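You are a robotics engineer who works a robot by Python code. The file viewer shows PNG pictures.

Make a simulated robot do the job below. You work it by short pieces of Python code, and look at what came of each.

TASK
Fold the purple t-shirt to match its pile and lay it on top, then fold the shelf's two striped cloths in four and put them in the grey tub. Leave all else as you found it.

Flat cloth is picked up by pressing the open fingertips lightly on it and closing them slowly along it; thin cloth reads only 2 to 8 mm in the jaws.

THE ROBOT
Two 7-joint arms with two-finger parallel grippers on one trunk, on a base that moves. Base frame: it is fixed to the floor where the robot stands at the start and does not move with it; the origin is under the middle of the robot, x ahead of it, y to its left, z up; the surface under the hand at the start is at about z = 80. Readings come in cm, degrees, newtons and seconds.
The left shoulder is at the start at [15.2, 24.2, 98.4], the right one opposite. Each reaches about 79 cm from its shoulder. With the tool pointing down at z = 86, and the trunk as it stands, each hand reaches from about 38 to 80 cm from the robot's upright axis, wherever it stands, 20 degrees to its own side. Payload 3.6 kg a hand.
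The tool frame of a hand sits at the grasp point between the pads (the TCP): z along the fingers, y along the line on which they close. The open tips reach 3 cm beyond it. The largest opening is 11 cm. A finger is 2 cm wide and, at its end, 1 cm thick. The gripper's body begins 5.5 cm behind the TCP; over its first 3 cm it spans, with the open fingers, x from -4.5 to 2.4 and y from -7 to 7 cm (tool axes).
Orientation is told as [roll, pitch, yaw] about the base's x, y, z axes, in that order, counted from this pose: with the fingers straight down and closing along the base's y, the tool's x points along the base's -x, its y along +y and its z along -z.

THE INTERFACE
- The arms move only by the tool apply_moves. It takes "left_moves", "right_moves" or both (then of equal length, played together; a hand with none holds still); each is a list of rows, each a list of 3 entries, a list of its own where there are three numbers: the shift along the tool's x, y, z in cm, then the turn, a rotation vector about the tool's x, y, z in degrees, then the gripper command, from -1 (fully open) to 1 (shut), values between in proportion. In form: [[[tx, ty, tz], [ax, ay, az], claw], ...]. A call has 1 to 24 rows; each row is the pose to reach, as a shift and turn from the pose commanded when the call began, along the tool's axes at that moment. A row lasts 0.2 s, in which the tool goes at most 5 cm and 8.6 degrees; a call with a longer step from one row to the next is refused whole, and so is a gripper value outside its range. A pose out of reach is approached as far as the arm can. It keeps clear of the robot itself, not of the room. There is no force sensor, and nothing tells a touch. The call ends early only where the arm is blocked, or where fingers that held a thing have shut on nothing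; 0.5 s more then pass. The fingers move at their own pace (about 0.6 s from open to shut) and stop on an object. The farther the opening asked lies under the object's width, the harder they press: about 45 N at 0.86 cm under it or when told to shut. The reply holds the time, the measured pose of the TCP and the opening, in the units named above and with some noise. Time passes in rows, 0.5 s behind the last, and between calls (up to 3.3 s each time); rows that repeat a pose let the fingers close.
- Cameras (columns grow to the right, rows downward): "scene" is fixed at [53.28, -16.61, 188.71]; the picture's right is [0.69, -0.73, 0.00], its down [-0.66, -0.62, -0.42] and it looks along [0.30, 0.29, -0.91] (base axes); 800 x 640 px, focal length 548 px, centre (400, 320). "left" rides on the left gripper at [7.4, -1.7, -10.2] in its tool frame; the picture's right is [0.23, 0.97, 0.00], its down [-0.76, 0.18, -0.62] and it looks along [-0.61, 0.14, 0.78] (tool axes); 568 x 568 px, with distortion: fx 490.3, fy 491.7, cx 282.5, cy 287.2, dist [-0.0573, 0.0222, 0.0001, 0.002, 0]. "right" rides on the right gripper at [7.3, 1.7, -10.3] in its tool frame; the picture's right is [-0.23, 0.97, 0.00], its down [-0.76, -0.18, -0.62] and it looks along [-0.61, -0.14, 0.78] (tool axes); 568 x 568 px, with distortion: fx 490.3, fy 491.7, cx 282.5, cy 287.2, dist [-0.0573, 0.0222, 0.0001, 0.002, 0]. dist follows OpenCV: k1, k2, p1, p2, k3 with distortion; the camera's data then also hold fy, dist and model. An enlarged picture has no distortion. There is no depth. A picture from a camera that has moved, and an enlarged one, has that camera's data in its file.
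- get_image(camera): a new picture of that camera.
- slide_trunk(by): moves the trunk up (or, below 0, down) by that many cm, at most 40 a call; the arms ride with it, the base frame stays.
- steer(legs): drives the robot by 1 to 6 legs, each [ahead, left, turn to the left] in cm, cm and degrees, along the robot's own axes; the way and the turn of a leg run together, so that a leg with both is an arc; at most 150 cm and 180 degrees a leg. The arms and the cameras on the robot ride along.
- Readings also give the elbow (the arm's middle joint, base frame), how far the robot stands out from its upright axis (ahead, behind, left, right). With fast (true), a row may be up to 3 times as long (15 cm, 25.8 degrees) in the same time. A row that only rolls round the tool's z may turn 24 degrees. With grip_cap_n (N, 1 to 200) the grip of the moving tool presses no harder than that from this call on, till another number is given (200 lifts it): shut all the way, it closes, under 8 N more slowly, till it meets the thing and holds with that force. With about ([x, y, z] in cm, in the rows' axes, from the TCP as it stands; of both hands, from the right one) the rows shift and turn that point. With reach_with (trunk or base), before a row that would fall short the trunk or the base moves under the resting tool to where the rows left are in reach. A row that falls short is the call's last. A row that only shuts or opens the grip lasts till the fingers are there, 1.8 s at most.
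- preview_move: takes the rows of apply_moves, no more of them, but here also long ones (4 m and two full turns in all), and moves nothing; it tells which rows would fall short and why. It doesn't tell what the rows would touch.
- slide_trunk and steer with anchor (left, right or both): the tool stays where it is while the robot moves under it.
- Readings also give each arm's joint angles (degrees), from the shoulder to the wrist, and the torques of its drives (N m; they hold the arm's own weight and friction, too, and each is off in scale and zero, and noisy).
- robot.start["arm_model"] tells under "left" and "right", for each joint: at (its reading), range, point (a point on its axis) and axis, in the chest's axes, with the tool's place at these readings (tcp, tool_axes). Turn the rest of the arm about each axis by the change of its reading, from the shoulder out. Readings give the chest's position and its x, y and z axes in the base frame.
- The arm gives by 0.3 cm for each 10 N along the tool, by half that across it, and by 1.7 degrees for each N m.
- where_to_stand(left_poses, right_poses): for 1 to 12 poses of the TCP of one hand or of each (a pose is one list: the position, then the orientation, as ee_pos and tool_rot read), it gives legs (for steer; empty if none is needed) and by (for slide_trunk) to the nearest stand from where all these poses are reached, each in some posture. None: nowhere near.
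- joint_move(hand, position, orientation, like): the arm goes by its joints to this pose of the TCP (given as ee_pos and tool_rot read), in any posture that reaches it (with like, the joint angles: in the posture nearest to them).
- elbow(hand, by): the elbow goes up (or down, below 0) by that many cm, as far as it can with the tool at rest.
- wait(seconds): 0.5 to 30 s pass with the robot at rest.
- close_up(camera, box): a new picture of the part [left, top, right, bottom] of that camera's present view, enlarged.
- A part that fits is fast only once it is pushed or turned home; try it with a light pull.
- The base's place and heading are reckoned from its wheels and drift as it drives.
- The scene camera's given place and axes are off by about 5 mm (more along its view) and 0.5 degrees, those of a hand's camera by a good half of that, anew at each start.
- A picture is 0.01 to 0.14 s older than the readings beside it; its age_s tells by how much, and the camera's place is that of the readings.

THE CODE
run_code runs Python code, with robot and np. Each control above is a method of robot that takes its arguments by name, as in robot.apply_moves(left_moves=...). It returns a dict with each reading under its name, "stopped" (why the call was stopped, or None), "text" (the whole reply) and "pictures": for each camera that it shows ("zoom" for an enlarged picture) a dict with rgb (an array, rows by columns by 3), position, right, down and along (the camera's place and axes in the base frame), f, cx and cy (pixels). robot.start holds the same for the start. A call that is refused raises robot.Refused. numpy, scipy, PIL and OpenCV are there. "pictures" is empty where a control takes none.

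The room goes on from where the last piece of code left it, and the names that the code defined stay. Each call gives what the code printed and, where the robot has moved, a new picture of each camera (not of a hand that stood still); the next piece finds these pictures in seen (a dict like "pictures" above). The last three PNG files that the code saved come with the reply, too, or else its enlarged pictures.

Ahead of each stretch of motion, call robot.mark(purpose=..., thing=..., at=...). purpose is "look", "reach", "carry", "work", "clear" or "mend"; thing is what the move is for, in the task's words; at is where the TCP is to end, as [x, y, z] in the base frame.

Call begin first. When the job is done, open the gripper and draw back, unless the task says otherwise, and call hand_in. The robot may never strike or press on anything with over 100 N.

Request:
begin()

```text
The code runs in /workdir/runs/start0.
t: 0.0
left_ee_pos: [38.59, 14.82, 95.29]
left_tool_rot: [0.5, 0.1, 0.4]
left_gripper_width: 11.0
left_joint angles: [148.6, 43.2, -92.5, 132.1, 160.1, -109.0, 123.4]
left_joint torques: [8.72, -1.43, 5.76, -3.92, 0.08, 0.01, 0.05]
left_elbow: [35.08, 43.39, 113.09]
right_ee_pos: [49.43, -29.04, 93.27]
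right_tool_rot: [-0.4, -0.3, -0.4]
right_gripper_width: 11.0
right_joint angles: [131.2, 61.8, -86.4, 115.3, 155.4, -132.0, 104.7]
right_joint torques: [11.02, -3.63, 6.08, -1.53, 0.02, -0.15, 0.04]
right_elbow: [31.51, -50.3, 104.31]
trunk travel left (down, up): [-10.5, 65.8]
robot x, y, heading: [-0.06, -0.31, -0.3]
stands out: [55.0, 27.0, 49.0, 57.0]
chest position: [13.46, -0.0, 99.12]
chest axes: [[0.928, 0.0, -0.3727], [0.0, 1.0, 0.0001], [0.3727, -0.0001, 0.928]]
at 0 s; pictures: scene, right, left
```

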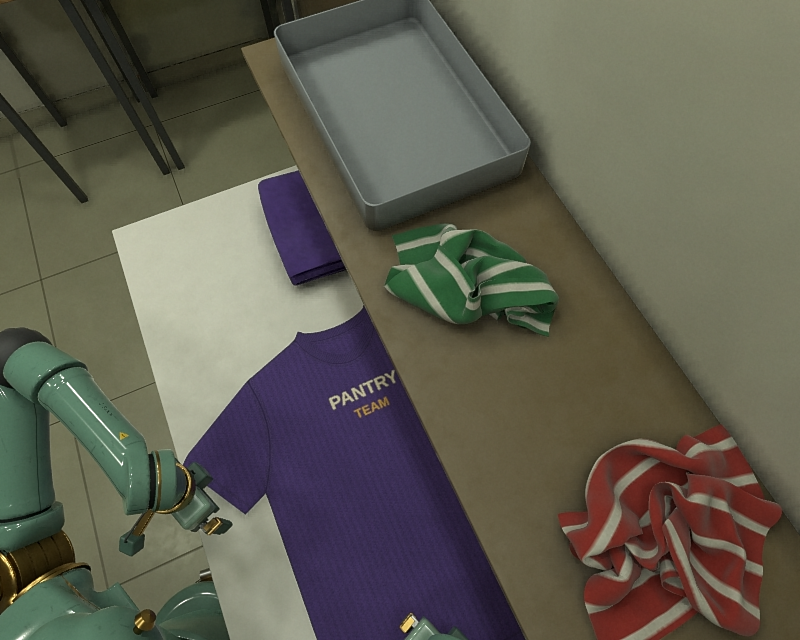

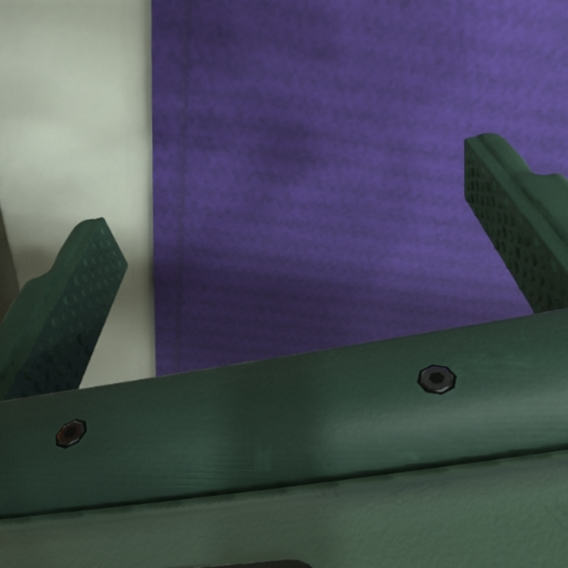

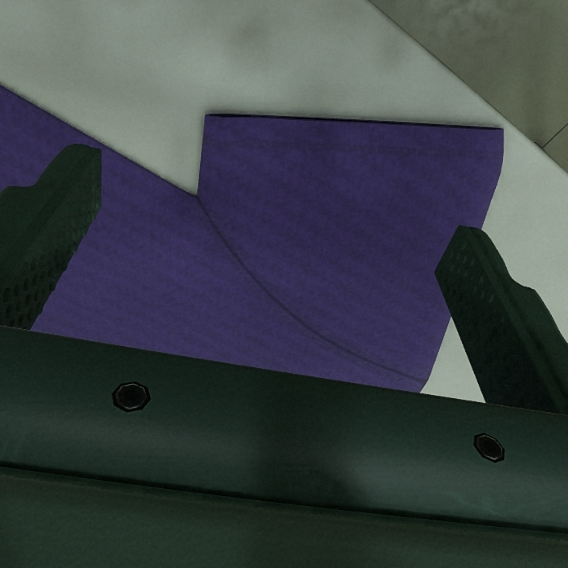

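```python
import numpy as np, cv2, json
from PIL import Image
print(robot.start.keys())
print(json.dumps(robot.start['arm_model'],default=lambda o: np.asarray(o).tolist()))
for k,v in robot.start['pictures'].items():
    print(k,{a:b for a,b in v.items() if a!='rgb'})
r=robot.close_up(camera='scene',box=[230,150,390,310])
Image.fromarray(r['pictures']['zoom']['rgb']).save('z1.png')
print({a:b for a,b in r['pictures']['zoom'].items() if a!='rgb'}, r['pictures']['zoom']['rgb'].shape)
r=robot.close_up(camera='scene',box=[160,280,540,640])
Image.fromarray(r['pictures']['zoom']['rgb']).save('z2.png')
r=robot.close_up(camera='scene',box=[230,0,600,350])
Image.fromarray(r['pictures']['zoom']['rgb']).save('z3.png')
```

```text
dict_keys(['stopped', 'text', 't', 'left_ee_pos', 'left_tool_rot', 'left_gripper_width', 'left_joint angles', 'left_joint torques', 'left_elbow', 'right_ee_pos', 'right_tool_rot', 'right_gripper_width', 'right_joint angles', 'right_joint torques', 'right_elbow', 'trunk travel left (down, up)', 'robot x, y, heading', 'stands out', 'chest position', 'chest axes', 'pictures', 'arm_model'])
{"left": {"at": [148.61, 43.18, -92.51, 132.08, 160.11, -108.96, 123.41], "range": [[-66.0, 170.0], [-23.0, 147.0], [-147.0, 147.0], [2.0, 144.0], [-164.0, 164.0], [-164.0, 164.0], [-172.0, 172.0]], "point": [[1.92, 17.37, 0.01], [1.92, 24.18, 0.01], [5.47, 30.58, 5.83], [14.91, 43.4, 21.07], [16.84, 34.25, 23.51], [17.58, 14.68, 23.49], [19.62, 14.73, 18.39]], "axis": [[0.0, -1.0, 0.0001], [-0.854, 0.0, 0.5203], [-0.3794, -0.6843, -0.6227], [0.8376, 0.0319, -0.5454], [-0.0375, 0.9993, 0.0008], [-0.8613, 0.4681, 0.1976], [-0.3722, -0.0082, 0.9281]], "slides": [false, false, false, false, false, false, false], "tcp": [24.65, 14.84, 5.86], "tool_axes": [[-0.9281, -0.0063, -0.3723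], [-0.0089, 0.9999, 0.0053], [0.3722, 0.0082, -0.9281]]}, "right": {"at": [131.19, 61.82, -86.42, 115.33, 155.4, -132.04, 104.67], "range": [[-66.0, 170.0], [-23.0, 147.0], [-147.0, 147.0], [2.0, 144.0], [-164.0, 164.0], [-164.0, 164.0], [-172.0, 172.0]], "point": [[1.92, -17.36, 0.01], [1.92, -24.17, 0.01], [5.25, -32.42, 2.92], [14.81, -50.29, 11.55], [20.29, -44.62, 17.14], [28.3, -28.89, 25.63], [30.37, -28.93, 20.53]], "axis": [[0.0, -1.0, 0.0001], [0.659, -0.0001, -0.7521], [0.3552, -0.8814, 0.3113], [-0.6991, -0.0294, 0.7144], [0.4088, 0.8032, 0.4332], [0.9664, 0.2105, -0.1477], [0.3774, -0.0063, -0.926]], "slides": [false, false, false, false, false, false, false], "tcp": [35.47, -29.01, 8.03], "tool_axes": [[-0.926, 0.0067, -0.3774], [0.0086, 1.0, -0.0033], [0.3774, -0.0063, -0.926]]}}
scene {'position': array([ 53.28, -16.61, 188.71]), 'right': array([ 0.6873, -0.7264,  0.    ]), 'down': array([-0.6603, -0.6248, -0.4166]), 'along': array([ 0.3026,  0.2863, -0.9091]), 'f': 548.0, 'cx': 400.0, 'cy': 320.0, 'age_s': 0.05}
right {'position': array([ 42.05, -27.32, 103.43]), 'right': array([ 0.2349,  0.972 , -0.0054]), 'down': array([ 0.7582, -0.1798,  0.6268]), 'along': array([ 0.6084, -0.1514, -0.7791]), 'f': 490.3, 'cx': 282.5, 'cy': 287.2, 'fy': 491.7, 'dist': array([-0.0573,  0.0222,  0.0001,  0.002 ,  0.    ]), 'model': 'radial', 'age_s': 0.039}
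left {'position': array([ 31.23,  13.02, 105.63]), 'right': array([-0.232 ,  0.9727,  0.0086]), 'down': array([0.7619, 0.1762, 0.6232]), 'along': array([ 0.6047,  0.1511, -0.7819]), 'f': 490.3, 'cx': 282.5, 'cy': 287.2, 'fy': 491.7, 'dist': array([-0.0573,  0.0222,  0.0001,  0.002 ,  0.    ]), 'model': 'radial', 'age_s': 0.027}
{'position': array([ 53.28, -16.61, 188.71]), 'right': array([ 0.6873, -0.7264,  0.    ]), 'down': array([-0.6603, -0.6248, -0.4166]), 'along': array([ 0.3026,  0.2863, -0.9091]), 'f': 2192.1, 'cx': 760.0, 'cy': 680.0, 'age_s': 0.05} (640, 800, 3)
at 0 s; pictures: z1.png, z2.png, z3.png
```

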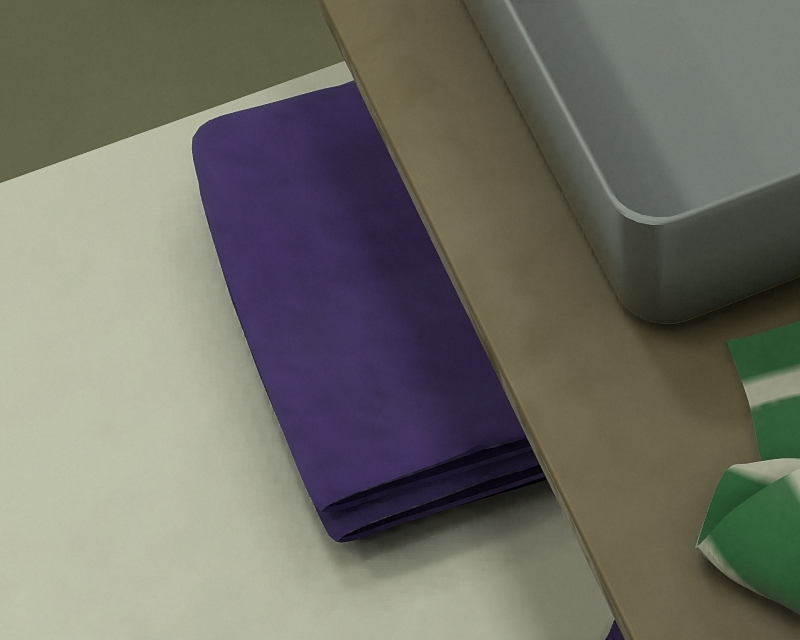

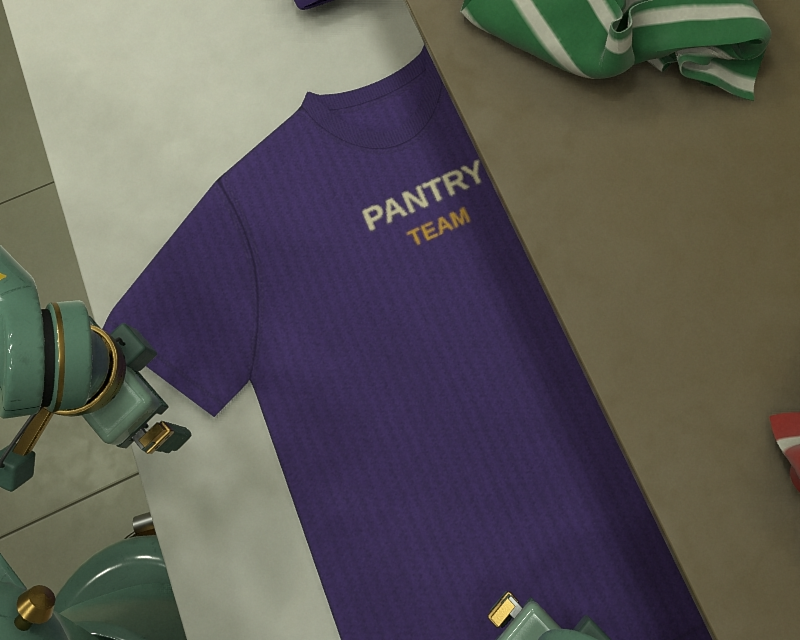

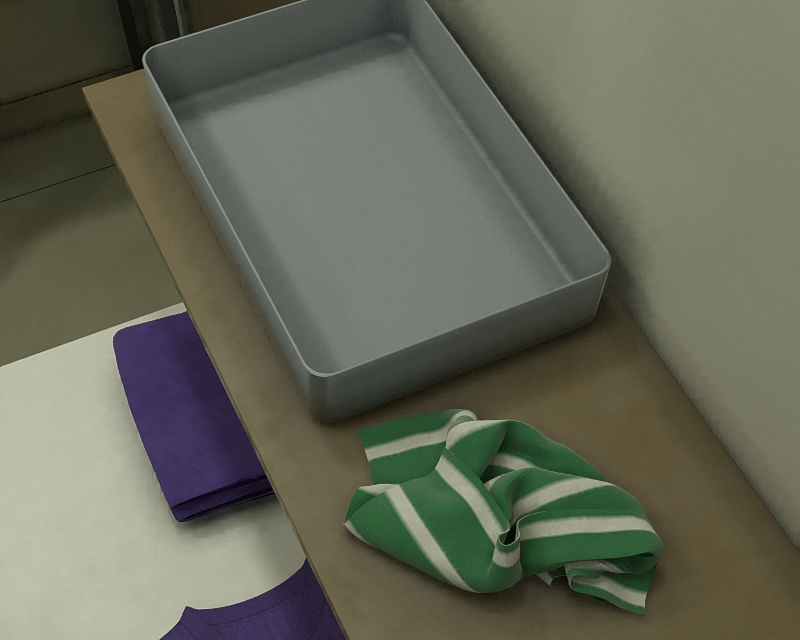

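```python
from scipy.spatial.transform import Rotation as Rot
def ray(P,u,v):
    uv=np.array([[[u,v]]],float)
    fy=P.get('fy',P['f'])
    if 'dist' in P:
        K=np.array([[P['f'],0,P['cx']],[0,fy,P['cy']],[0,0,1]])
        x,y=cv2.undistortPoints(uv,K,np.array(P['dist'],float))[0,0]
    else:
        x,y=(u-P['cx'])/P['f'],(v-P['cy'])/fy
    d=np.array(P['along'])+x*np.array(P['right'])+y*np.array(P['down'])
    return np.array(P['position'],float),d/np.linalg.norm(d)
def hit(P,u,v,z=80):
    o,d=ray(P,u,v); return o+d*(z-o[2])/d[2]
def proj(P,X):
    X=np.asarray(X,float); sh=X.shape[:-1]
    D=X.reshape(-1,3)-np.array(P['position'])
    a=D@np.array(P['along']); x=D@np.array(P['right'])/a; y=D@np.array(P['down'])/a
    bad=a<=0
    if 'dist' in P:
        k1,k2,p1,p2,k3=P['dist']; r2=x*x+y*y; bad|=r2>1.5
        f=1+k1*r2+k2*r2*r2
        x,y=x*f+2*p1*x*y+p2*(r2+2*x*x),y*f+p1*(r2+2*y*y)+2*p2*x*y
    u=P['cx']+P['f']*x; v=P['cy']+P.get('fy',P['f'])*y
    u[bad]=-1e4; v[bad]=-1e4
    return np.stack([u,v],-1).reshape(*sh,2)
def top(P,z=80,xr=(20,110),yr=(-70,80),s=6,grid=10,name=None,gain=1.0):
    # top view: up=+x, left=+y
    xs=np.arange(xr[1],xr[0],-1/s); ys=np.arange(yr[1],yr[0],-1/s)
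    X,Y=np.meshgrid(xs,ys,indexing='ij')
    uv=proj(P,np.stack([X,Y,np.full_like(X,z)],-1)).astype(np.float32)
    im=cv2.remap(np.ascontiguousarray(P['rgb']),uv[...,0],uv[...,1],cv2.INTER_LINEAR)
    im=np.clip(im.astype(float)*gain,0,255).astype(np.uint8)
    if grid:
        ov=im.copy()
        for x in range(int(np.ceil(xr[0]/grid))*grid,int(xr[1])+1,grid):
            r=int(round((xr[1]-x)*s)); cv2.line(ov,(0,r),(im.shape[1],r),(255,255,0),1); cv2.putText(im,str(x),(2,r-2),0,0.4,(255,255,0),1); cv2.putText(ov,str(x),(2,r-2),0,0.4,(255,255,0),1)
        for y in range(int(np.ceil(yr[0]/grid))*grid,int(yr[1])+1,grid):
            c=int(round((yr[1]-y)*s)); cv2.line(ov,(c,0),(c,im.shape[0]),(255,255,0),1); cv2.putText(im,str(y),(c+2,12),0,0.4,(255,255,0),1); cv2.putText(ov,str(y),(c+2,12),0,0.4,(255,255,0),1)
        im=cv2.addWeighted(im,0.7,ov,0.3,0)
    if name: Image.fromarray(im).save(name)
    return im
def tri(obs):
    A=np.zeros((3,3)); b=np.zeros(3); L=[]
    for P,u,v in obs:
        o,d=ray(P,u,v); M=np.eye(3)-np.outer(d,d); A+=M; b+=M@o; L.append((M,o))
    X=np.linalg.solve(A,b)
    return X,[float(np.linalg.norm(M@(X-o))) for M,o in L]
S0=robot.start['pictures']
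top(S0['scene'],name='t1.png',yr=(-50,90))
top(S0['left'],name='t2.png',xr=(25,75),yr=(-10,50),s=12,grid=5)
top(S0['right'],name='t3.png',xr=(35,95),yr=(-60,0),s=12,grid=5)
for n,(u,v) in dict(tablecorner=(112,231),collarN=(299,332),shoulder=(248,380),sleeve1=(184,463),sleeve2=(247,514),pit=(266,493),side=(316,638),pile1=(259,181),pile2=(294,285),tedge=(228,638)).items(): print(n,hit(S0['scene'],u,v).round(1))
for n,(u,v) in dict(sleeve1=(503,128),sleeve2=(205,115),pit=(198,196),sh=(426,382)).items(): print(n,hit(S0['left'],u,v).round(1))
print(tri([(S0['scene'],247,514),(S0['left'],205,115)]),tri([(S0['scene'],266,493),(S0['left'],198,196)]),tri([(S0['scene'],248,380),(S0['left'],426,382)]))
```

```text
tablecorner [59.6 82.8 80. ]
collarN [72.4 31.5 80. ]
shoulder [57.8 31.1 80. ]
sleeve1 [38.3 27.1 80. ]
sleeve2 [40.6 11.  80. ]
pit [45.6 11.2 80. ]
side [ 35.7 -13.3  80. ]
pile1 [93.  68.9 80. ]
pile2 [79.4 40.9 80. ]
tedge [25.3 -2.3 80. ]
sleeve1 [37.7 27.  80. ]
sleeve2 [40.7 11.3 80. ]
pit [45.6 11.6 80. ]
sh [57.9 31.4 80. ]
(array([40.6973009 , 11.15770314, 79.83297549]), [0.18450283579015117, 0.1845028357901491]) (array([45.60557431, 11.44615111, 79.77441257]), [0.15001233457320082, 0.15001233457319552]) (array([57.77300613, 31.20822458, 80.06829758]), [0.09019178755750608, 0.09019178755750668])
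at 0 s; pictures: t1.png, t2.png, t3.png
```

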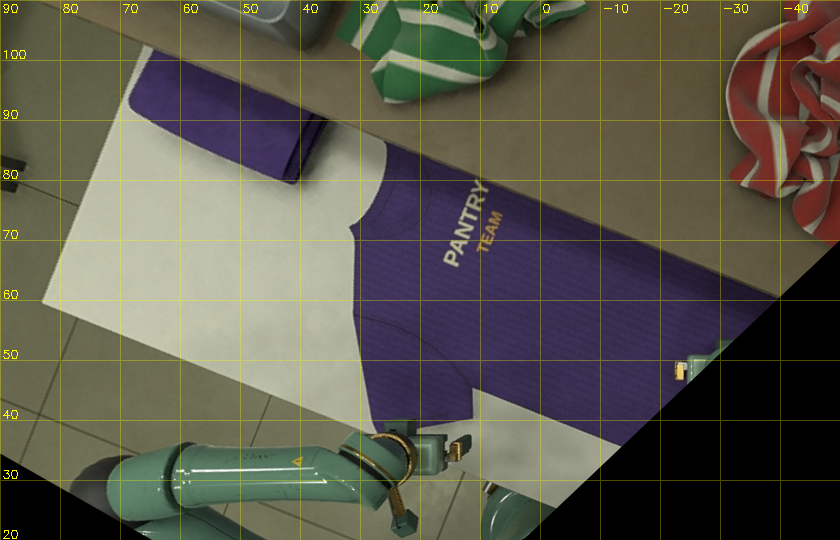

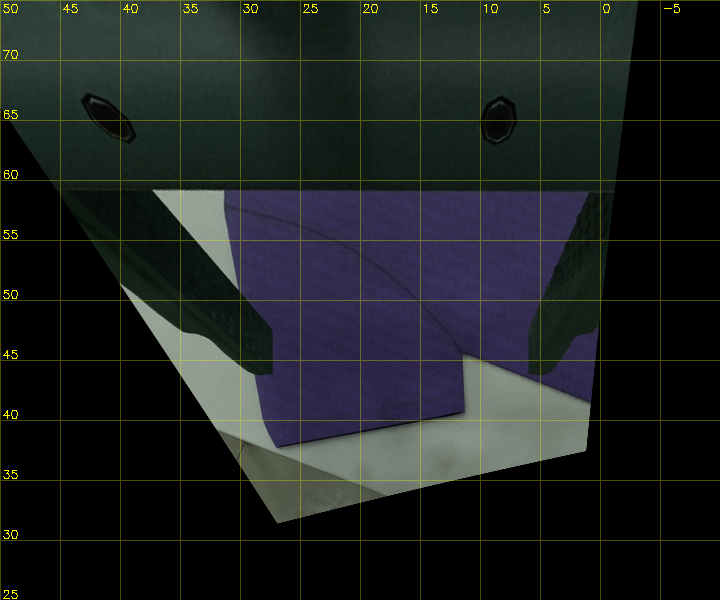

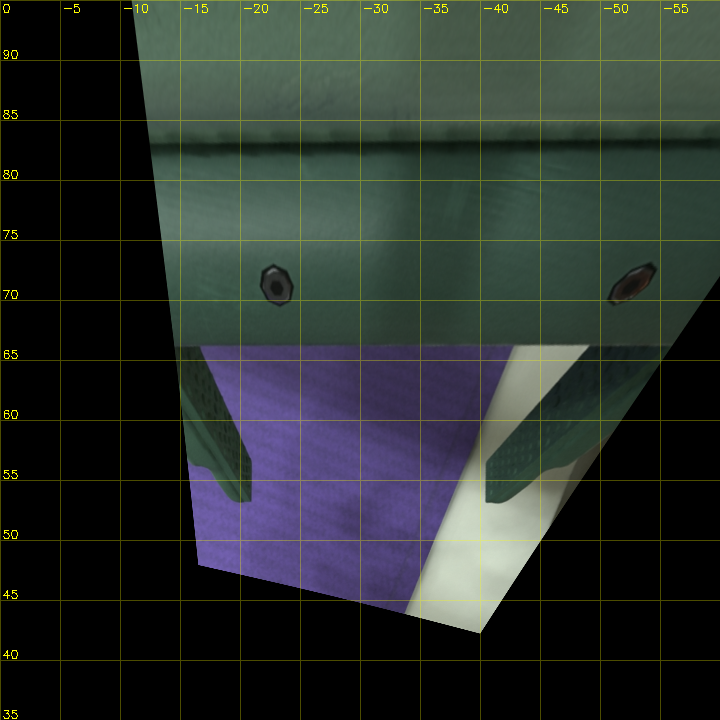

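```python
sc=S0['scene']
a=hit(sc,112,231); b=hit(sc,228,638); d=a-b; TH=-np.arctan2(d[0],d[1]); print(np.degrees(TH))
TH=np.radians(-22.0)
RT=Rot.from_euler('z',TH).as_matrix()  # table->base
def B(p): return RT@np.asarray(p,float)
def T(p): return RT.T@np.asarray(p,float)
def PT(P):
    Q=dict(P)
    for k in ('position','right','down','along'): Q[k]=T(P[k])
    return Q
sc=PT(S0['scene'])
print(sc['position'])
for z in (80,110,115,120,125,130,135):
    print(z,[hit(sc,u,v,z)[:2].round(1).tolist() for u,v in [(243,48),(526,638),(540,168),(799,530),(372,228),(524,172)]])
top(sc,name='t1.png',xr=(15,85),yr=(-30,105),s=8)
r=robot.close_up(camera='scene',box=[270,230,370,310]); Z=r['pictures']['zoom']
Image.fromarray(np.clip(Z['rgb']*1.8,0,255).astype(np.uint8)).save('z1.png')
r=robot.close_up(camera='scene',box=[0,300,300,640]); 
Image.fromarray(r['pictures']['zoom']['rgb']).save('z2.png')
```

```text
-21.937943363951927
[ 55.62257129   4.55851547 188.71      ]
80 [[71.2, 145.2], [71.0, -14.0], [125.6, 73.3], [125.9, -19.9], [80.3, 74.4], [121.3, 73.9]]
110 [[66.9, 106.4], [66.8, -8.9], [106.3, 54.3], [106.5, -13.2], [73.5, 55.1], [103.2, 54.7]]
115 [[66.2, 99.9], [66.1, -8.0], [103.0, 51.2], [103.2, -12.1], [72.3, 51.9], [100.2, 51.6]]
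120 [[65.5, 93.4], [65.4, -7.2], [99.8, 48.0], [100.0, -10.9], [71.2, 48.7], [97.1, 48.4]]
125 [[64.7, 87.0], [64.6, -6.3], [96.6, 44.8], [96.8, -9.8], [70.1, 45.5], [94.1, 45.2]]
130 [[64.0, 80.5], [63.9, -5.5], [93.4, 41.7], [93.6, -8.7], [68.9, 42.3], [91.1, 42.0]]
135 [[63.3, 74.0], [63.2, -4.6], [90.2, 38.5], [90.3, -7.5], [67.8, 39.0], [88.1, 38.8]]
at 0 s; pictures: t1.png, z1.png, z2.png
```

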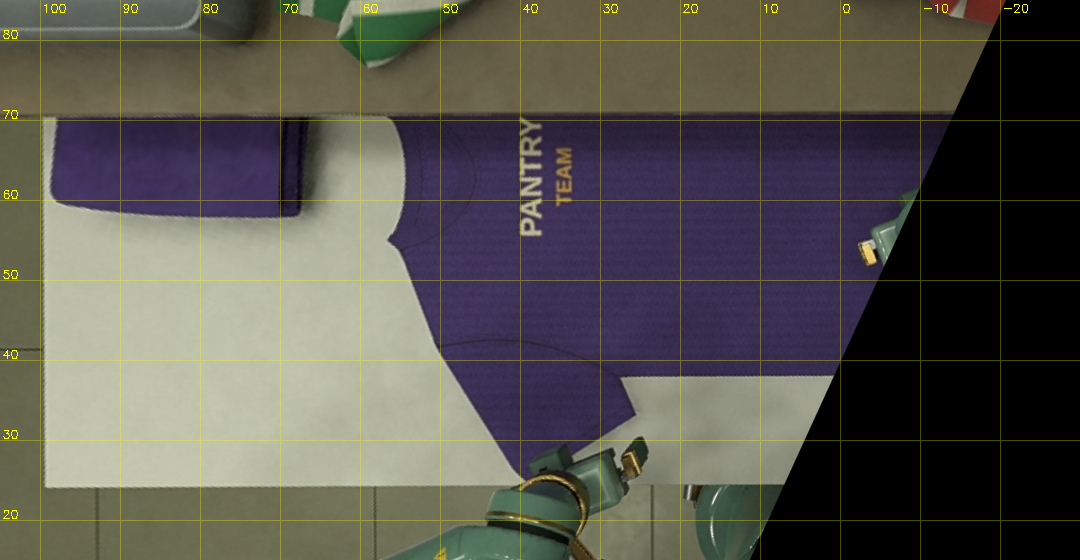

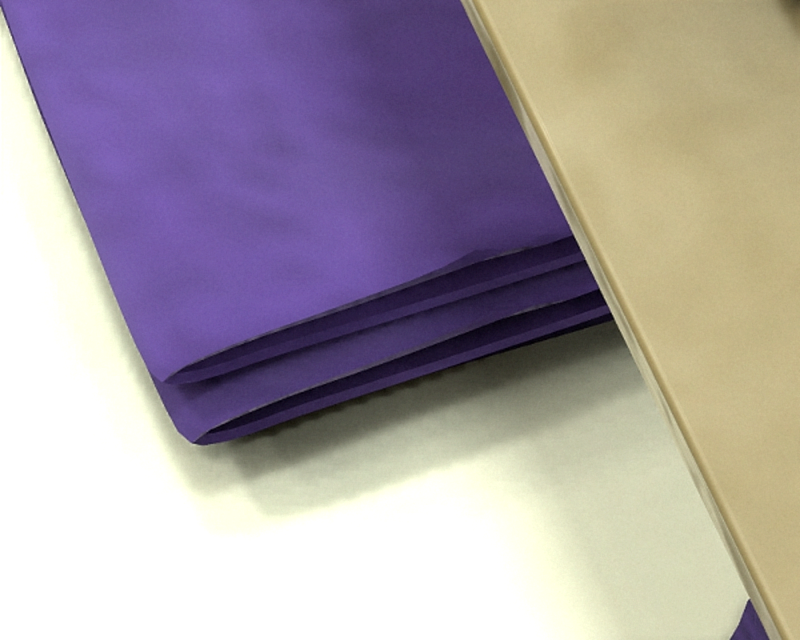

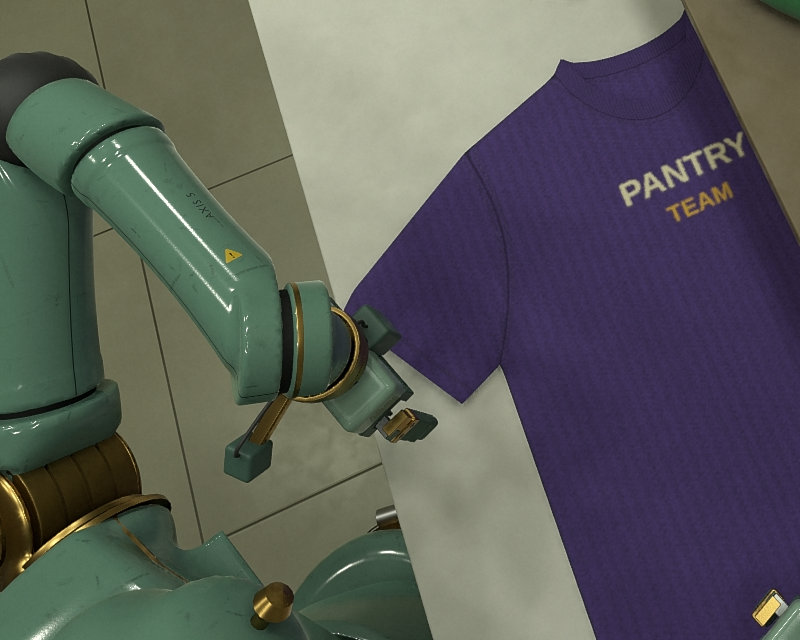

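```python
R0=np.diag([-1.,1.,-1.])
def rpy2R(r): return Rot.from_euler('xyz',r,degrees=True).as_matrix()@R0
def R2rpy(R): return Rot.from_matrix(R@R0.T).as_euler('xyz',degrees=True)
def ori(yaw=0,tilt=0,az=None):
    # table-frame orientation: yaw about z; fingers lean by tilt toward azimuth az (default: yaw direction)
    if az is None: az=yaw
    ax=np.array([np.sin(np.radians(az)),-np.cos(np.radians(az)),0])
    return Rot.from_rotvec(ax*np.radians(tilt)).as_matrix()@Rot.from_euler('z',yaw,degrees=True).as_matrix()@R0
st={'last':robot.start}
def meas(h,r=None):
    r=r or st['last']; return T(r[h+'_ee_pos']),RT.T@rpy2R(r[h+'_tool_rot'])
cmd={h:meas(h) for h in ('left','right')}
grip={'left':-1.,'right':-1.}
def G(w): return float(np.clip(1-2*w/11.,-1,1))
def row(h,p,R,g):
    p0,Rc=cmd[h]
    return [(Rc.T@(np.asarray(p,float)-p0)).round(3).tolist(),Rot.from_matrix(Rc.T@R).as_rotvec(degrees=True).round(3).tolist(),float(g)]
AM=robot.start['arm_model']
def fk(h,q,r=None):
    r=r or st['last']; m=AM[h]
    Rr=np.eye(3); t=np.zeros(3); pts=[]; axs=[]
    for i in range(7):
        p=np.array(m['point'][i]); a=np.array(m['axis'][i]); a=a/np.linalg.norm(a)
        pts.append(Rr@p+t); axs.append(Rr@a)
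        Ri=Rot.from_rotvec(a*np.radians(q[i]-m['at'][i])).as_matrix()
        t=Rr@(p-Ri@p)+t; Rr=Rr@Ri
    tcp=Rr@np.array(m['tcp'])+t; Rt=Rr@np.array(m['tool_axes']).T
    C=np.array(r['chest axes']).T; c=np.array(r['chest position'])
    pts=np.array([T(C@p+c) for p in pts]); axs=np.array([T(C@a) for a in axs])
    return T(C@tcp+c),RT.T@C@Rt,pts,axs
def show(r=None):
    r=r or st['last']
    print('t',r['t'],'stopped',r['stopped'],'base',r['robot x, y, heading'],'trunk',r['trunk travel left (down, up)'],'chest',T(r['chest position']).round(1))
    for h in ('left','right'):
        p,R=meas(h,r)
        print(h,p.round(2),'rpy',R2rpy(R).round(1),'w',r[h+'_gripper_width'],'elb',T(r[h+'_elbow']).round(1),'err',(p-cmd[h][0]).round(2))
        print('   q',r[h+'_joint angles'],'tq',r[h+'_joint torques'])
show()
for h in ('left','right'):
    f=fk(h,robot.start[h+'_joint angles']); print(f[0],f[2].round(1))
r=robot.preview_move(left_moves=[row('left',[55,45,100],ori(30,45),-1)])
print(r)
def pose_b(p,R): return B(p).round(2).tolist()+R2rpy(RT@R).round(2).tolist()
for U in (85,90,97):
  for tl in (25,38):
    r=robot.where_to_stand(left_poses=[pose_b([U,38,83],ori(0,tl)),pose_b([45,38,83],ori(0,0))],right_poses=[pose_b([86,-12,83],ori(0,tl)),pose_b([45,-12,83],ori(0,0))])
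    print(U,tl,r['text'])
```

```text
t 0.0 stopped None base [-0.06, -0.31, -0.3] trunk [-10.5, 65.8] chest [12.5  5.  99.1]
left [30.23 28.2  95.29] rpy [ 0.5  0.1 22.4] w 11.0 elb [ 16.3  53.4 113.1] err [0. 0. 0.]
   q [148.6, 43.2, -92.5, 132.1, 160.1, -109.0, 123.4] tq [8.72, -1.43, 5.76, -3.92, 0.08, 0.01, 0.05]
right [56.71 -8.41 93.27] rpy [-0.4 -0.3 21.6] w 11.0 elb [ 48.1 -34.8 104.3] err [0. 0. 0.]
   q [131.2, 61.8, -86.4, 115.3, 155.4, -132.0, 104.7] tq [11.02, -3.63, 6.08, -1.53, 0.02, -0.15, 0.04]
[30.15216208 28.20447276 95.36845261] [[  7.6  21.8  98.4]
 [  5.1  28.1  98.4]
 [  7.7  36.1 102.5]
 [ 16.3  53.4 113.1]
 [ 22.3  45.9 114.7]
 [ 30.2  28.  114.4]
 [ 30.2  28.1 108.9]]
[56.64572052 -8.38339176 93.36944252] [[ 20.6 -10.4  98.4]
 [ 23.2 -16.7  98.4]
 [ 30.2 -22.8  99.9]
 [ 48.1 -34.8 104.3]
 [ 52.6 -26.9 107.5]
 [ 56.5  -8.3 112.4]
 [ 56.5  -8.4 106.9]]
{'stopped': None, 'text': 'every row is in reach', 'every row is in reach': '', 'pictures': {}}
85 25 legs: None
by: None
85 38 legs: None
by: None
90 25 legs: None
by: None
90 38 legs: None
by: None
97 25 legs: None
by: None
97 38 legs: None
by: None
at 0 s; pictures: scene
```

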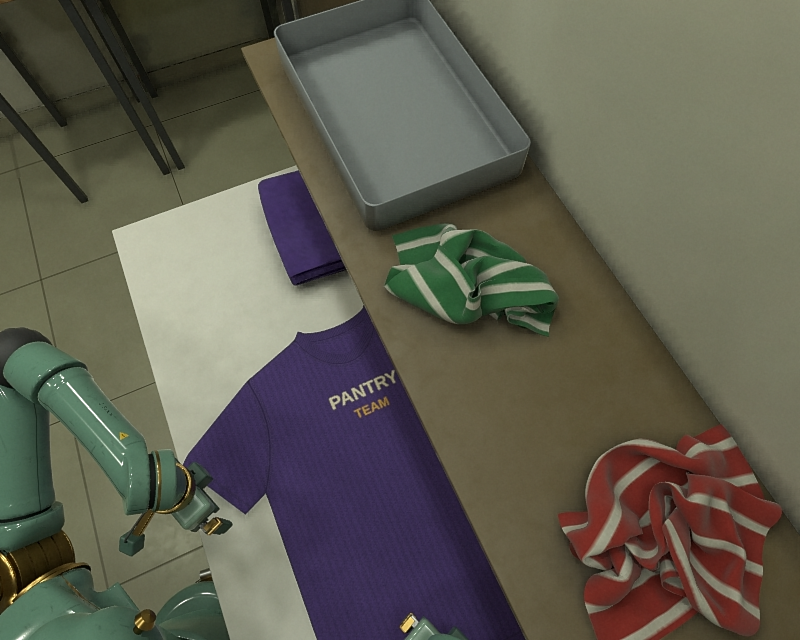

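```python
import time
for L,Rr in [(([60,45,83],0),([60,-10,83],0)),(([75,45,83],30),([75,-10,83],30)),(([85,45,83],30),([85,-10,83],30)),(([97,35,83],35),None),(([90,35,83],35),None),(([97,35,83],35),([86,-12,83],35)),(([45,45,83],0),([45,-10,83],0))]:
    kw=dict(left_poses=[pose_b(L[0],ori(0,L[1]))])
    if Rr: kw['right_poses']=[pose_b(Rr[0],ori(0,Rr[1]))]
    t0=time.time(); r=robot.where_to_stand(**kw); print(L,Rr,repr(r['text']),round(time.time()-t0,1))
```

```text
([60, 45, 83], 0) ([60, -10, 83], 0) 'legs: [[7.5, 0.0, 0.0], [0.0, 0.0, -15.0]]\nby: 10.0' 0.3
([75, 45, 83], 30) ([75, -10, 83], 30) 'legs: [[15.0, 15.0, 0.0], [0.0, 0.0, -15.0]]\nby: 10.0' 0.2
([85, 45, 83], 30) ([85, -10, 83], 30) 'legs: None\nby: None' 0.2
([97, 35, 83], 35) None 'legs: [[22.5, 30.0, 0.0], [0.0, 0.0, -90.0]]\nby: 10.0' 0.2
([90, 35, 83], 35) None 'legs: [[15.0, 15.0, 0.0], [0.0, 0.0, -60.0]]\nby: 10.0' 0.2
([97, 35, 83], 35) ([86, -12, 83], 35) 'legs: None\nby: None' 0.2
([45, 45, 83], 0) ([45, -10, 83], 0) 'legs: []\nby: 10.0' 0.2
at 0 s; pictures: scene
```

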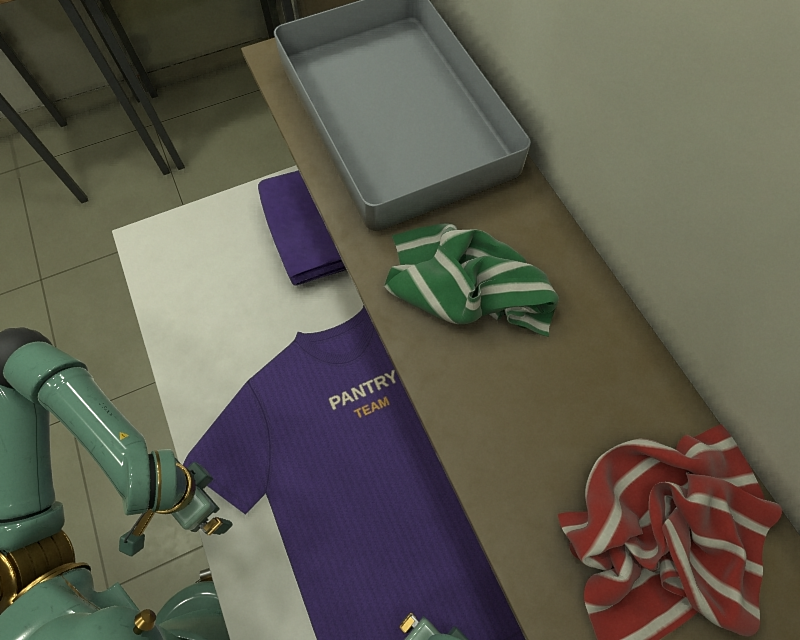

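```python
def basepose(r=None):
    r=r or st['last']; x,y,h=r['robot x, y, heading']; p=T([x,y,0]); return p[0],p[1],h-np.degrees(TH)
def leg_to(U,V,hd=0):
    u,v,h=basepose(); th=np.radians(hd-h)
    d=Rot.from_euler('z',-np.radians(h)-th/2).apply([U-u,V-v,0])
    k=1 if abs(th)<1e-6 else (th/2)/np.sin(th/2)
    return [round(d[0]*k,2),round(d[1]*k,2),round(hd-h,2)]
def sync(r,hands=('left','right')):
    st['last']=r
    for h in hands: cmd[h]=meas(h)
def mark(purpose,thing,p): robot.mark(purpose=purpose,thing=thing,at=B(p).round(1).tolist())
mark('reach','purple t-shirt',[38.6,36,95])
lg=leg_to(0,21,0); print(lg)
r=robot.steer(legs=[lg]); sync(r); print(r['text']); show(); print(basepose())
```

```text
[np.float64(3.98), np.float64(21.07), np.float64(-21.7)]
t: 1.9
left_ee_pos: [49.37, 19.52, 95.28]
left_tool_rot: [0.5, 0.1, -21.2]
left_gripper_width: 11.0
left_joint angles: [148.6, 43.1, -92.5, 132.1, 160.1, -108.9, 123.4]
left_joint torques: [9.05, -1.89, 5.78, -3.87, 0.11, 0.0, 0.05]
left_elbow: [56.69, 47.29, 113.1]
right_ee_pos: [43.34, -25.29, 93.28]
right_tool_rot: [-0.4, -0.2, -22.0]
right_gripper_width: 11.0
right_joint angles: [131.2, 61.8, -86.4, 115.3, 155.4, -132.0, 104.6]
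right_joint torques: [11.19, -3.61, 6.01, -1.59, 0.07, -0.19, 0.08]
right_elbow: [18.81, -38.5, 104.29]
trunk travel left (down, up): [-10.5, 65.8]
robot x, y, heading: [8.08, 19.81, -21.6]
stands out: [55.0, 30.0, 49.0, 57.0]
chest position: [20.55, 14.98, 99.11]
chest axes: [[0.8628, -0.3414, -0.3729], [0.3679, 0.9299, -0.0001], [0.3468, -0.137, 0.9279]]
t 1.9 stopped None base [8.08, 19.81, -21.6] trunk [-10.5, 65.8] chest [13.4 21.6 99.1]
left [38.46 36.59 95.28] rpy [0.5 0.1 0.8] w 11.0 elb [ 34.8  65.1 113.1] err [0. 0. 0.]
   q [148.6, 43.1, -92.5, 132.1, 160.1, -108.9, 123.4] tq [9.05, -1.89, 5.78, -3.87, 0.11, 0.0, 0.05]
right [49.66 -7.21 93.28] rpy [-0.4 -0.2  0. ] w 11.0 elb [ 31.9 -28.7 104.3] err [0. 0. 0.]
   q [131.2, 61.8, -86.4, 115.3, 155.4, -132.0, 104.6] tq [11.19, -3.61, 6.01, -1.59, 0.07, -0.19, 0.08]
(np.float64(0.07068892933042632), np.float64(21.394333433768626), np.float64(0.3999999999999986))
at 2 s; pictures: scene, right, left
```

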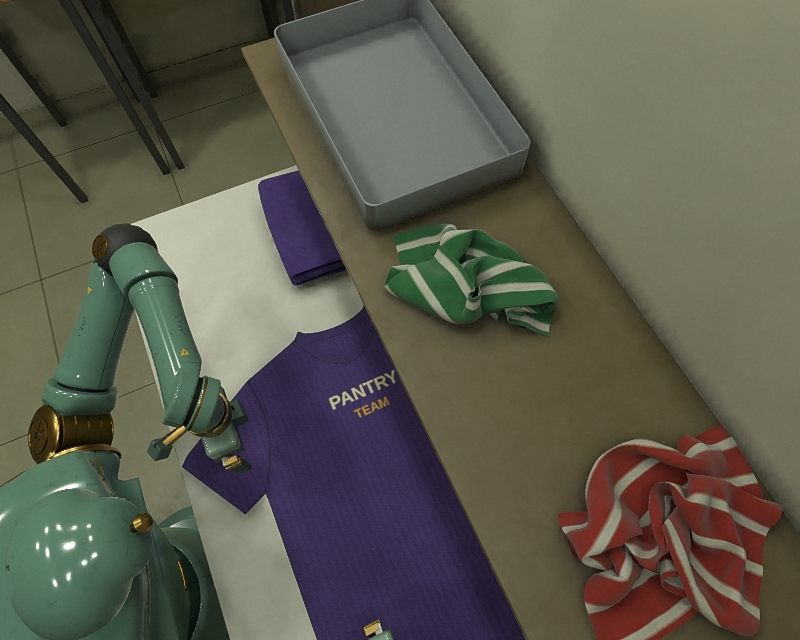

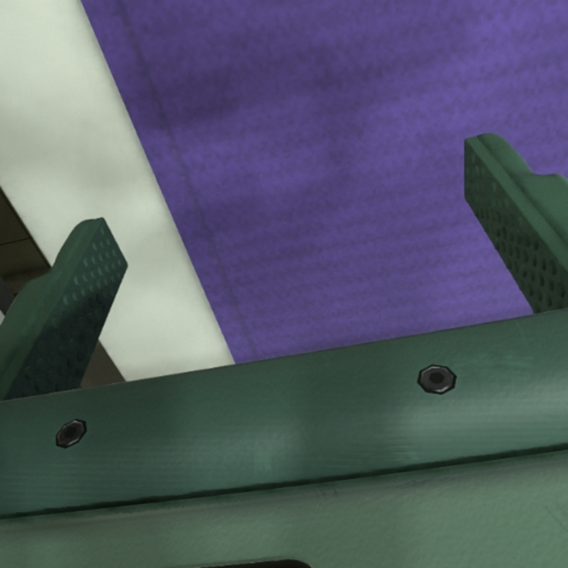

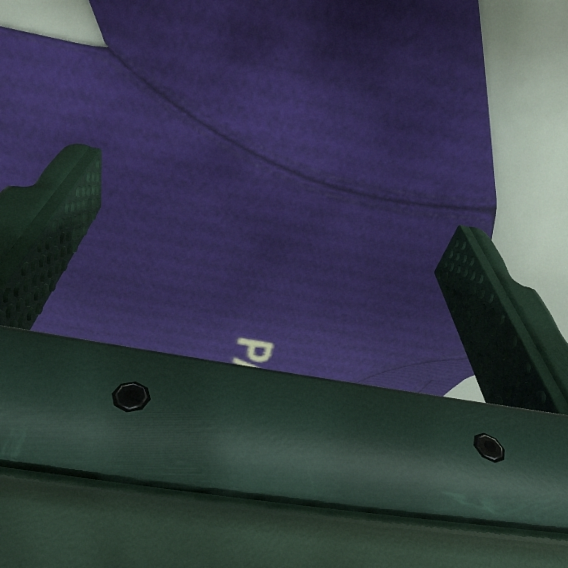

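```python
from scipy.spatial.transform import Slerp
from scipy.interpolate import PchipInterpolator
def plan(W,v=4.0,w=7.5,smooth=True,nmin=1):
    # W: {hand:[(p,R,g),...]} with equal counts; None keeps the last value
    hs=list(W); n=len(W[hs[0]]); K={}
    for h in hs:
        P=[cmd[h][0]];Rs=[cmd[h][1]];g=[grip[h]]
        for wp in W[h]:
            wp=list(wp)+[None]*(3-len(wp))
            P.append(P[-1] if wp[0] is None else np.asarray(wp[0],float)); Rs.append(Rs[-1] if wp[1] is None else wp[1]); g.append(g[-1] if wp[2] is None else wp[2])
        K[h]=(np.array(P),Rot.from_matrix(np.array(Rs)),np.array(g))
    vs=np.broadcast_to(v,n)
    dur=np.zeros(n)
    for h in hs:
        P,Rs,g=K[h]
        dur=np.maximum(dur,np.linalg.norm(np.diff(P,axis=0),axis=1)/vs)
        dur=np.maximum(dur,np.degrees((Rs[:-1].inv()*Rs[1:]).magnitude())/w)
    dur=np.maximum(dur,0.3); ts=np.r_[0,np.cumsum(dur)]
    N=max(nmin,int(np.ceil(ts[-1]-1e-6)))
    while True:
        tt=np.linspace(0,ts[-1],N+1); out={}; ok=True
        for h in hs:
            P,Rs,g=K[h]
            p=PchipInterpolator(ts,P)(tt) if (smooth and n>1) else np.array([np.interp(tt,ts,P[:,i]) for i in range(3)]).T
            rr=Slerp(ts,Rs)(np.clip(tt,0,ts[-1])); gg=np.interp(tt,ts,g)
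            if np.linalg.norm(np.diff(p,axis=0),axis=1).max()>4.9 or np.degrees((rr[:-1].inv()*rr[1:]).magnitude()).max()>8.4: ok=False
            out[h]=[(p[i],rr[i].as_matrix(),gg[i]) for i in range(1,N+1)]
        if ok: return out
        N+=1
def prev(out):
    n=len(next(iter(out.values()))); idx=np.unique(np.linspace(0,n-1,min(n,24)).round().astype(int))
    r=robot.preview_move(**{h+'_moves':[row(h,*out[h][i]) for i in idx] for h in out}); print('preview',n,'rows:',r['text']); return r['text'].startswith('every row')
def play(out,quiet=False,**kw):
    n=len(next(iter(out.values()))); nc=int(np.ceil(n/24)); cuts=np.linspace(0,n,nc+1).round().astype(int)
    for a,b in zip(cuts[:-1],cuts[1:]):
        r=robot.apply_moves(**{h+'_moves':[row(h,*x) for x in out[h][a:b]] for h in out},**kw)
        st['last']=r
        for h in out: cmd[h]=(out[h][b-1][0].copy(),out[h][b-1][1].copy()); grip[h]=out[h][b-1][2]
        if r['stopped']:
            print('STOPPED',r['text']); break
    if not quiet: show()
    return r
def go(W,v=4.0,w=7.5,check=True,smooth=True,nmin=1,quiet=False,**kw):
    out=plan(W,v,w,smooth,nmin)
    if check and not prev(out): raise RuntimeError('preview failed')
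    return play(out,quiet=quiet,**kw)
LOG=[]
def snap(c):
    P=PT(robot.get_image(camera=c)['pictures'][c]); LOG.append((c,P)); return P
def save(P,name,gain=1.0,rot=False,scale=1):
    im=np.clip(P['rgb']*float(gain),0,255).astype(np.uint8)
    if rot: im=im[::-1,::-1]
    if scale!=1: im=cv2.resize(np.ascontiguousarray(im),None,fx=scale,fy=scale,interpolation=cv2.INTER_CUBIC)
    Image.fromarray(im).save(name)
mark('look','pile of purple t-shirts',[52,56,101])
r=go({'left':[([52,56,101],ori(32,30),-1)],'right':[([52,-5,101],ori(22,40),-1)]})
```

```text
preview 7 rows: every row is in reach
t 4.5 stopped None base [8.08, 19.82, -21.6] trunk [-10.5, 65.8] chest [13.4 21.6 99.1]
left [ 51.88  55.92 101.03] rpy [  0.2 -30.1  32. ] w 11.0 elb [ 26.8  72.7 109.1] err [-0.12 -0.08  0.03]
   q [155.9, 64.4, -102.3, 120.6, 135.1, -127.7, 128.0] tq [8.52, -5.59, 6.56, -3.07, -0.38, -0.2, 0.03]
right [ 52.02  -5.02 101.02] rpy [ -0.1 -40.1  22.3] w 11.0 elb [ 27.5 -31.3 101.5] err [ 0.02 -0.02  0.02]
   q [119.5, 71.5, -59.7, 128.7, 123.6, -103.1, 69.6] tq [8.85, -2.3, 5.25, -2.19, -0.38, 0.01, 0.06]
at 5 s; pictures: scene, right, left
```

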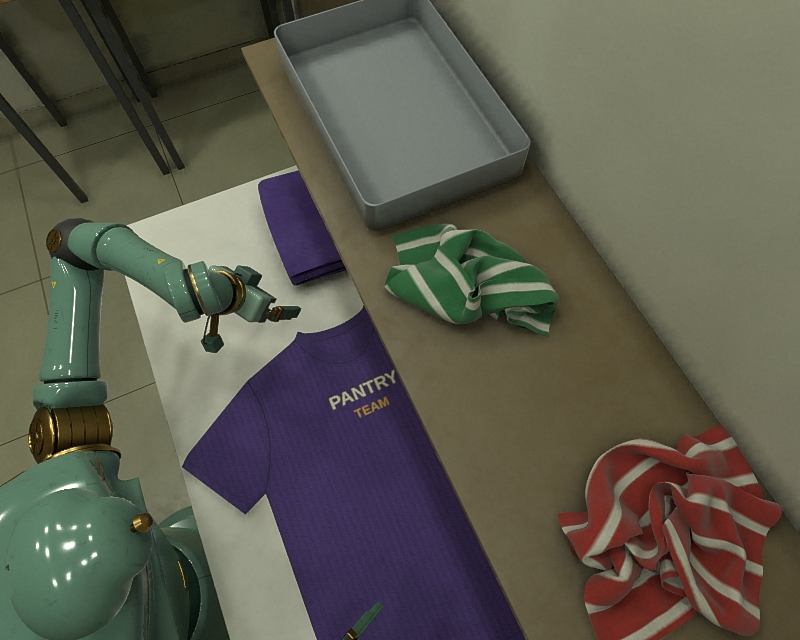

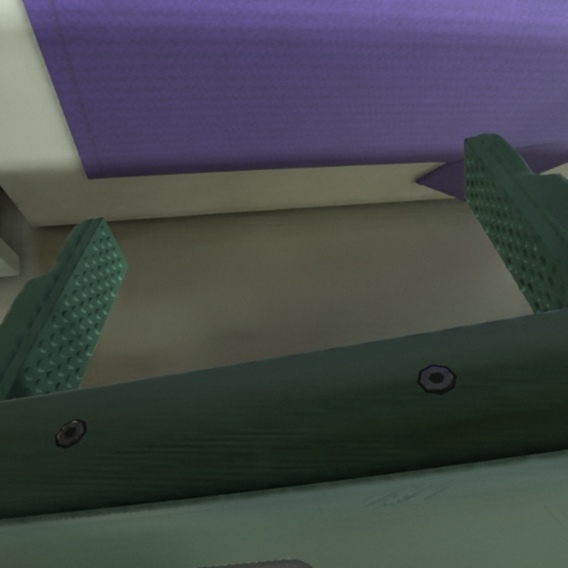

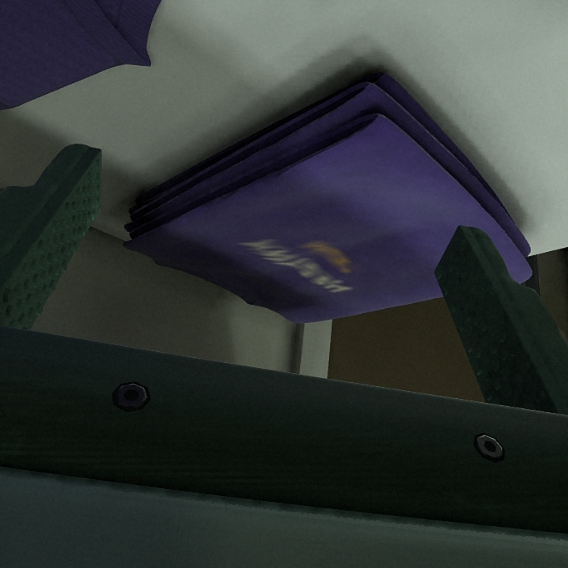

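```python
L1=snap('left'); R1=snap('right'); S1=snap('scene')
def zoom(c,box,name,gain=1.0,rot=False):
    Z=PT(robot.close_up(camera=c,box=box)['pictures']['zoom']); save(Z,name,gain,rot); return Z
Z1=zoom('left',[110,0,550,400],'z1.png',2.2,True)
Z2=zoom('left',[110,60,400,300],'z2.png',3.0,True)
a=top(L1,z=84,xr=(50,105),yr=(55,105),s=12,grid=5,gain=2.0)
b=top(R1,z=80,xr=(55,110),yr=(-30,60),s=12,grid=5,gain=1.2)
Image.fromarray(np.hstack([a,b])).save('t1.png')
print(Z1['rgb'].shape)
```

```text
(568, 568, 3)
at 5 s; pictures: z1.png, z2.png, t1.png
```

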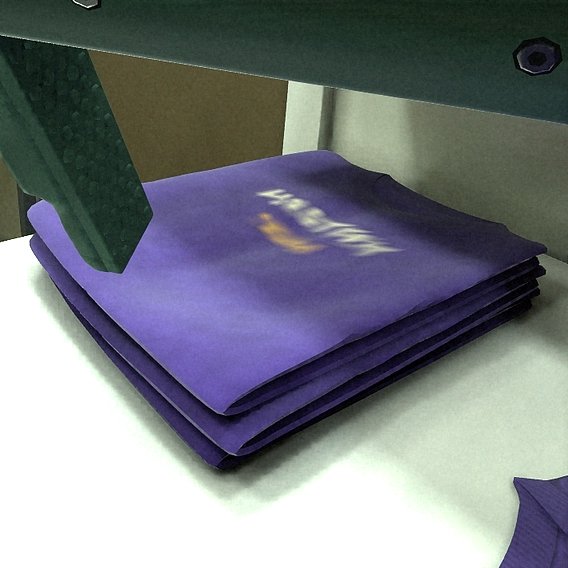

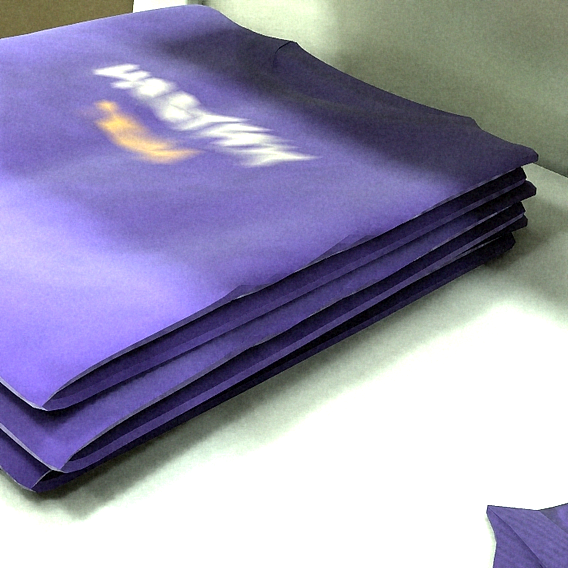

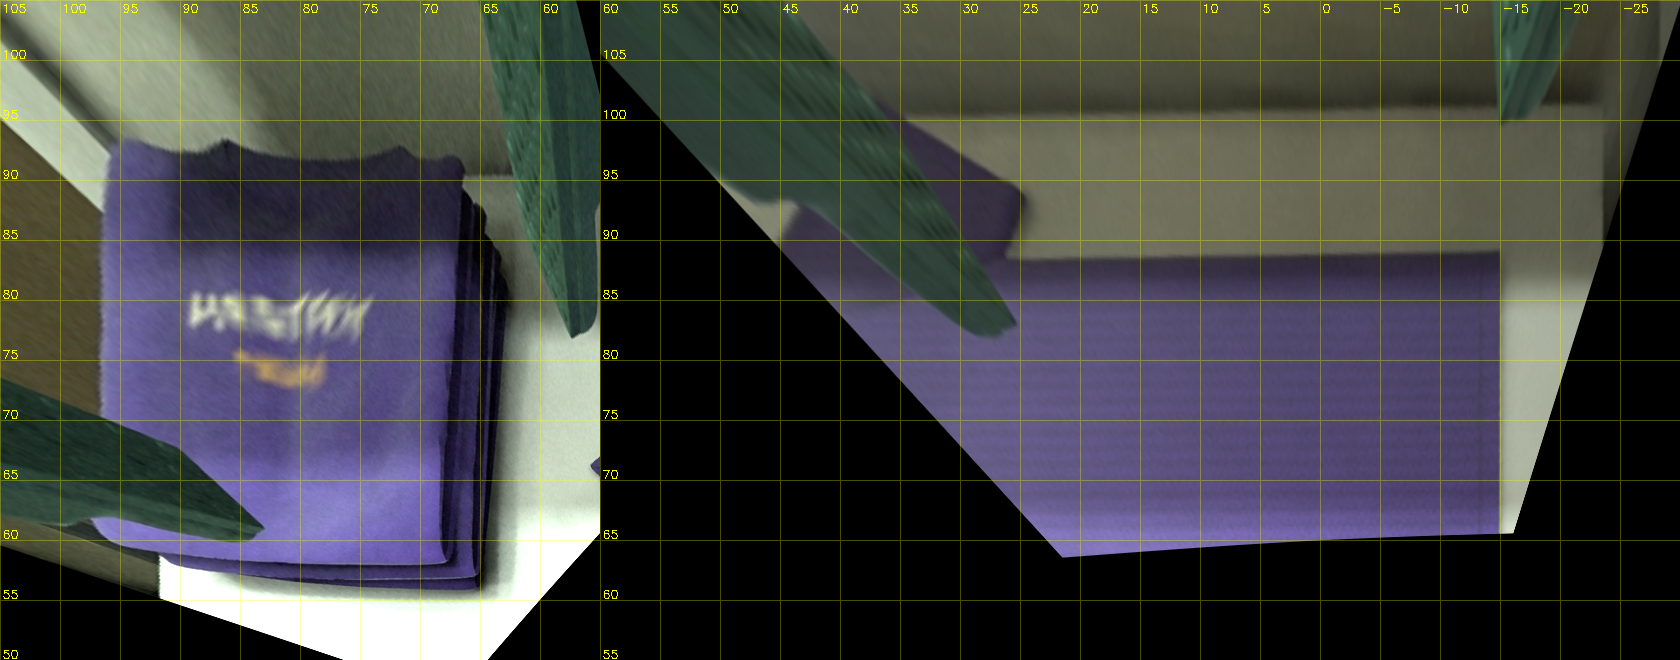

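```python
print('top corner',tri([(S1,290.6,277.9),(L1,379,114)]))
print('2nd corner',tri([(S1,294.3,285.4),(L1,370,83)]))
print('collar',tri([(S1,299,332),(L1,150,65)]))
for z in (84,84.5,85):
    print(z,[hit(L1,u,v,z)[:2].round(1).tolist() for u,v in [(379,114),(124,243),(303,322),(533,274),(420,303),(247,303),(155,263)]], [hit(S1,u,v,z)[:2].round(1).tolist() for u,v in [(290.6,277.9),(259,183),(298,171),(342,260)]])
print('hem far',hit(R1,88,178),'pit',hit(R1,447,162),'sl',hit(R1,416,181), 'table',hit(R1,35,226))
Zs=zoom('scene',[170,290,410,530],'z1.png',1.5)
top(Zs,xr=(20,75),yr=(15,65),s=16,grid=5,name='t1.png',gain=1.5)
for n,(u,v) in dict(collarN=(299,332),shoulder=(248,380),sleeve1=(183,467),sleeve2=(247,514),pit=(266,493),side=(316,638)).items(): print(n,hit(S1,u,v).round(1))
```

```text
top corner (array([58.0343111 , 67.28342349, 84.36134268]), [0.20147323660444102, 0.20147323660444777])
2nd corner (array([58.1912577 , 66.42681115, 82.32721984]), [0.23231405524346652, 0.23231405524348758])
collar (array([55.50990871, 51.27554252, 93.58177523]), [1.2767158886255316, 1.2767158886255126])
84 [[58.3, 67.8], [91.1, 66.5], [92.1, 95.5], [59.8, 95.8], [73.7, 97.2], [93.4, 86.0], [92.8, 71.4]] [[58.1, 67.3], [60.0, 94.6], [69.7, 94.2], [70.0, 66.8]]
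84.5 [[57.9, 67.4], [90.0, 66.1], [90.9, 94.5], [59.4, 94.8], [73.0, 96.1], [92.2, 85.1], [91.7, 70.9]] [[58.1, 67.0], [60.0, 94.2], [69.6, 93.7], [69.9, 66.5]]
85 [[57.6, 67.0], [88.9, 65.7], [89.8, 93.4], [59.1, 93.7], [72.3, 95.0], [91.1, 84.3], [90.6, 70.3]] [[58.1, 66.7], [60.0, 93.8], [69.6, 93.3], [69.9, 66.2]]
hem far [ 88.92275325 -14.89072061  80.        ] pit [88.60313549 26.40111673 80.        ] sl [93.76056321 24.84692498 80.        ] table [101.24133644 -23.19583756  80.        ]
collarN [55.3 56.3 80. ]
shoulder [41.9 50.5 80. ]
sleeve1 [24.9 38.8 80. ]
sleeve2 [33.6 25.4 80. ]
pit [38.  27.5 80. ]
side [38.1  1.1 80. ]
at 5 s; pictures: z1.png, t1.png
```

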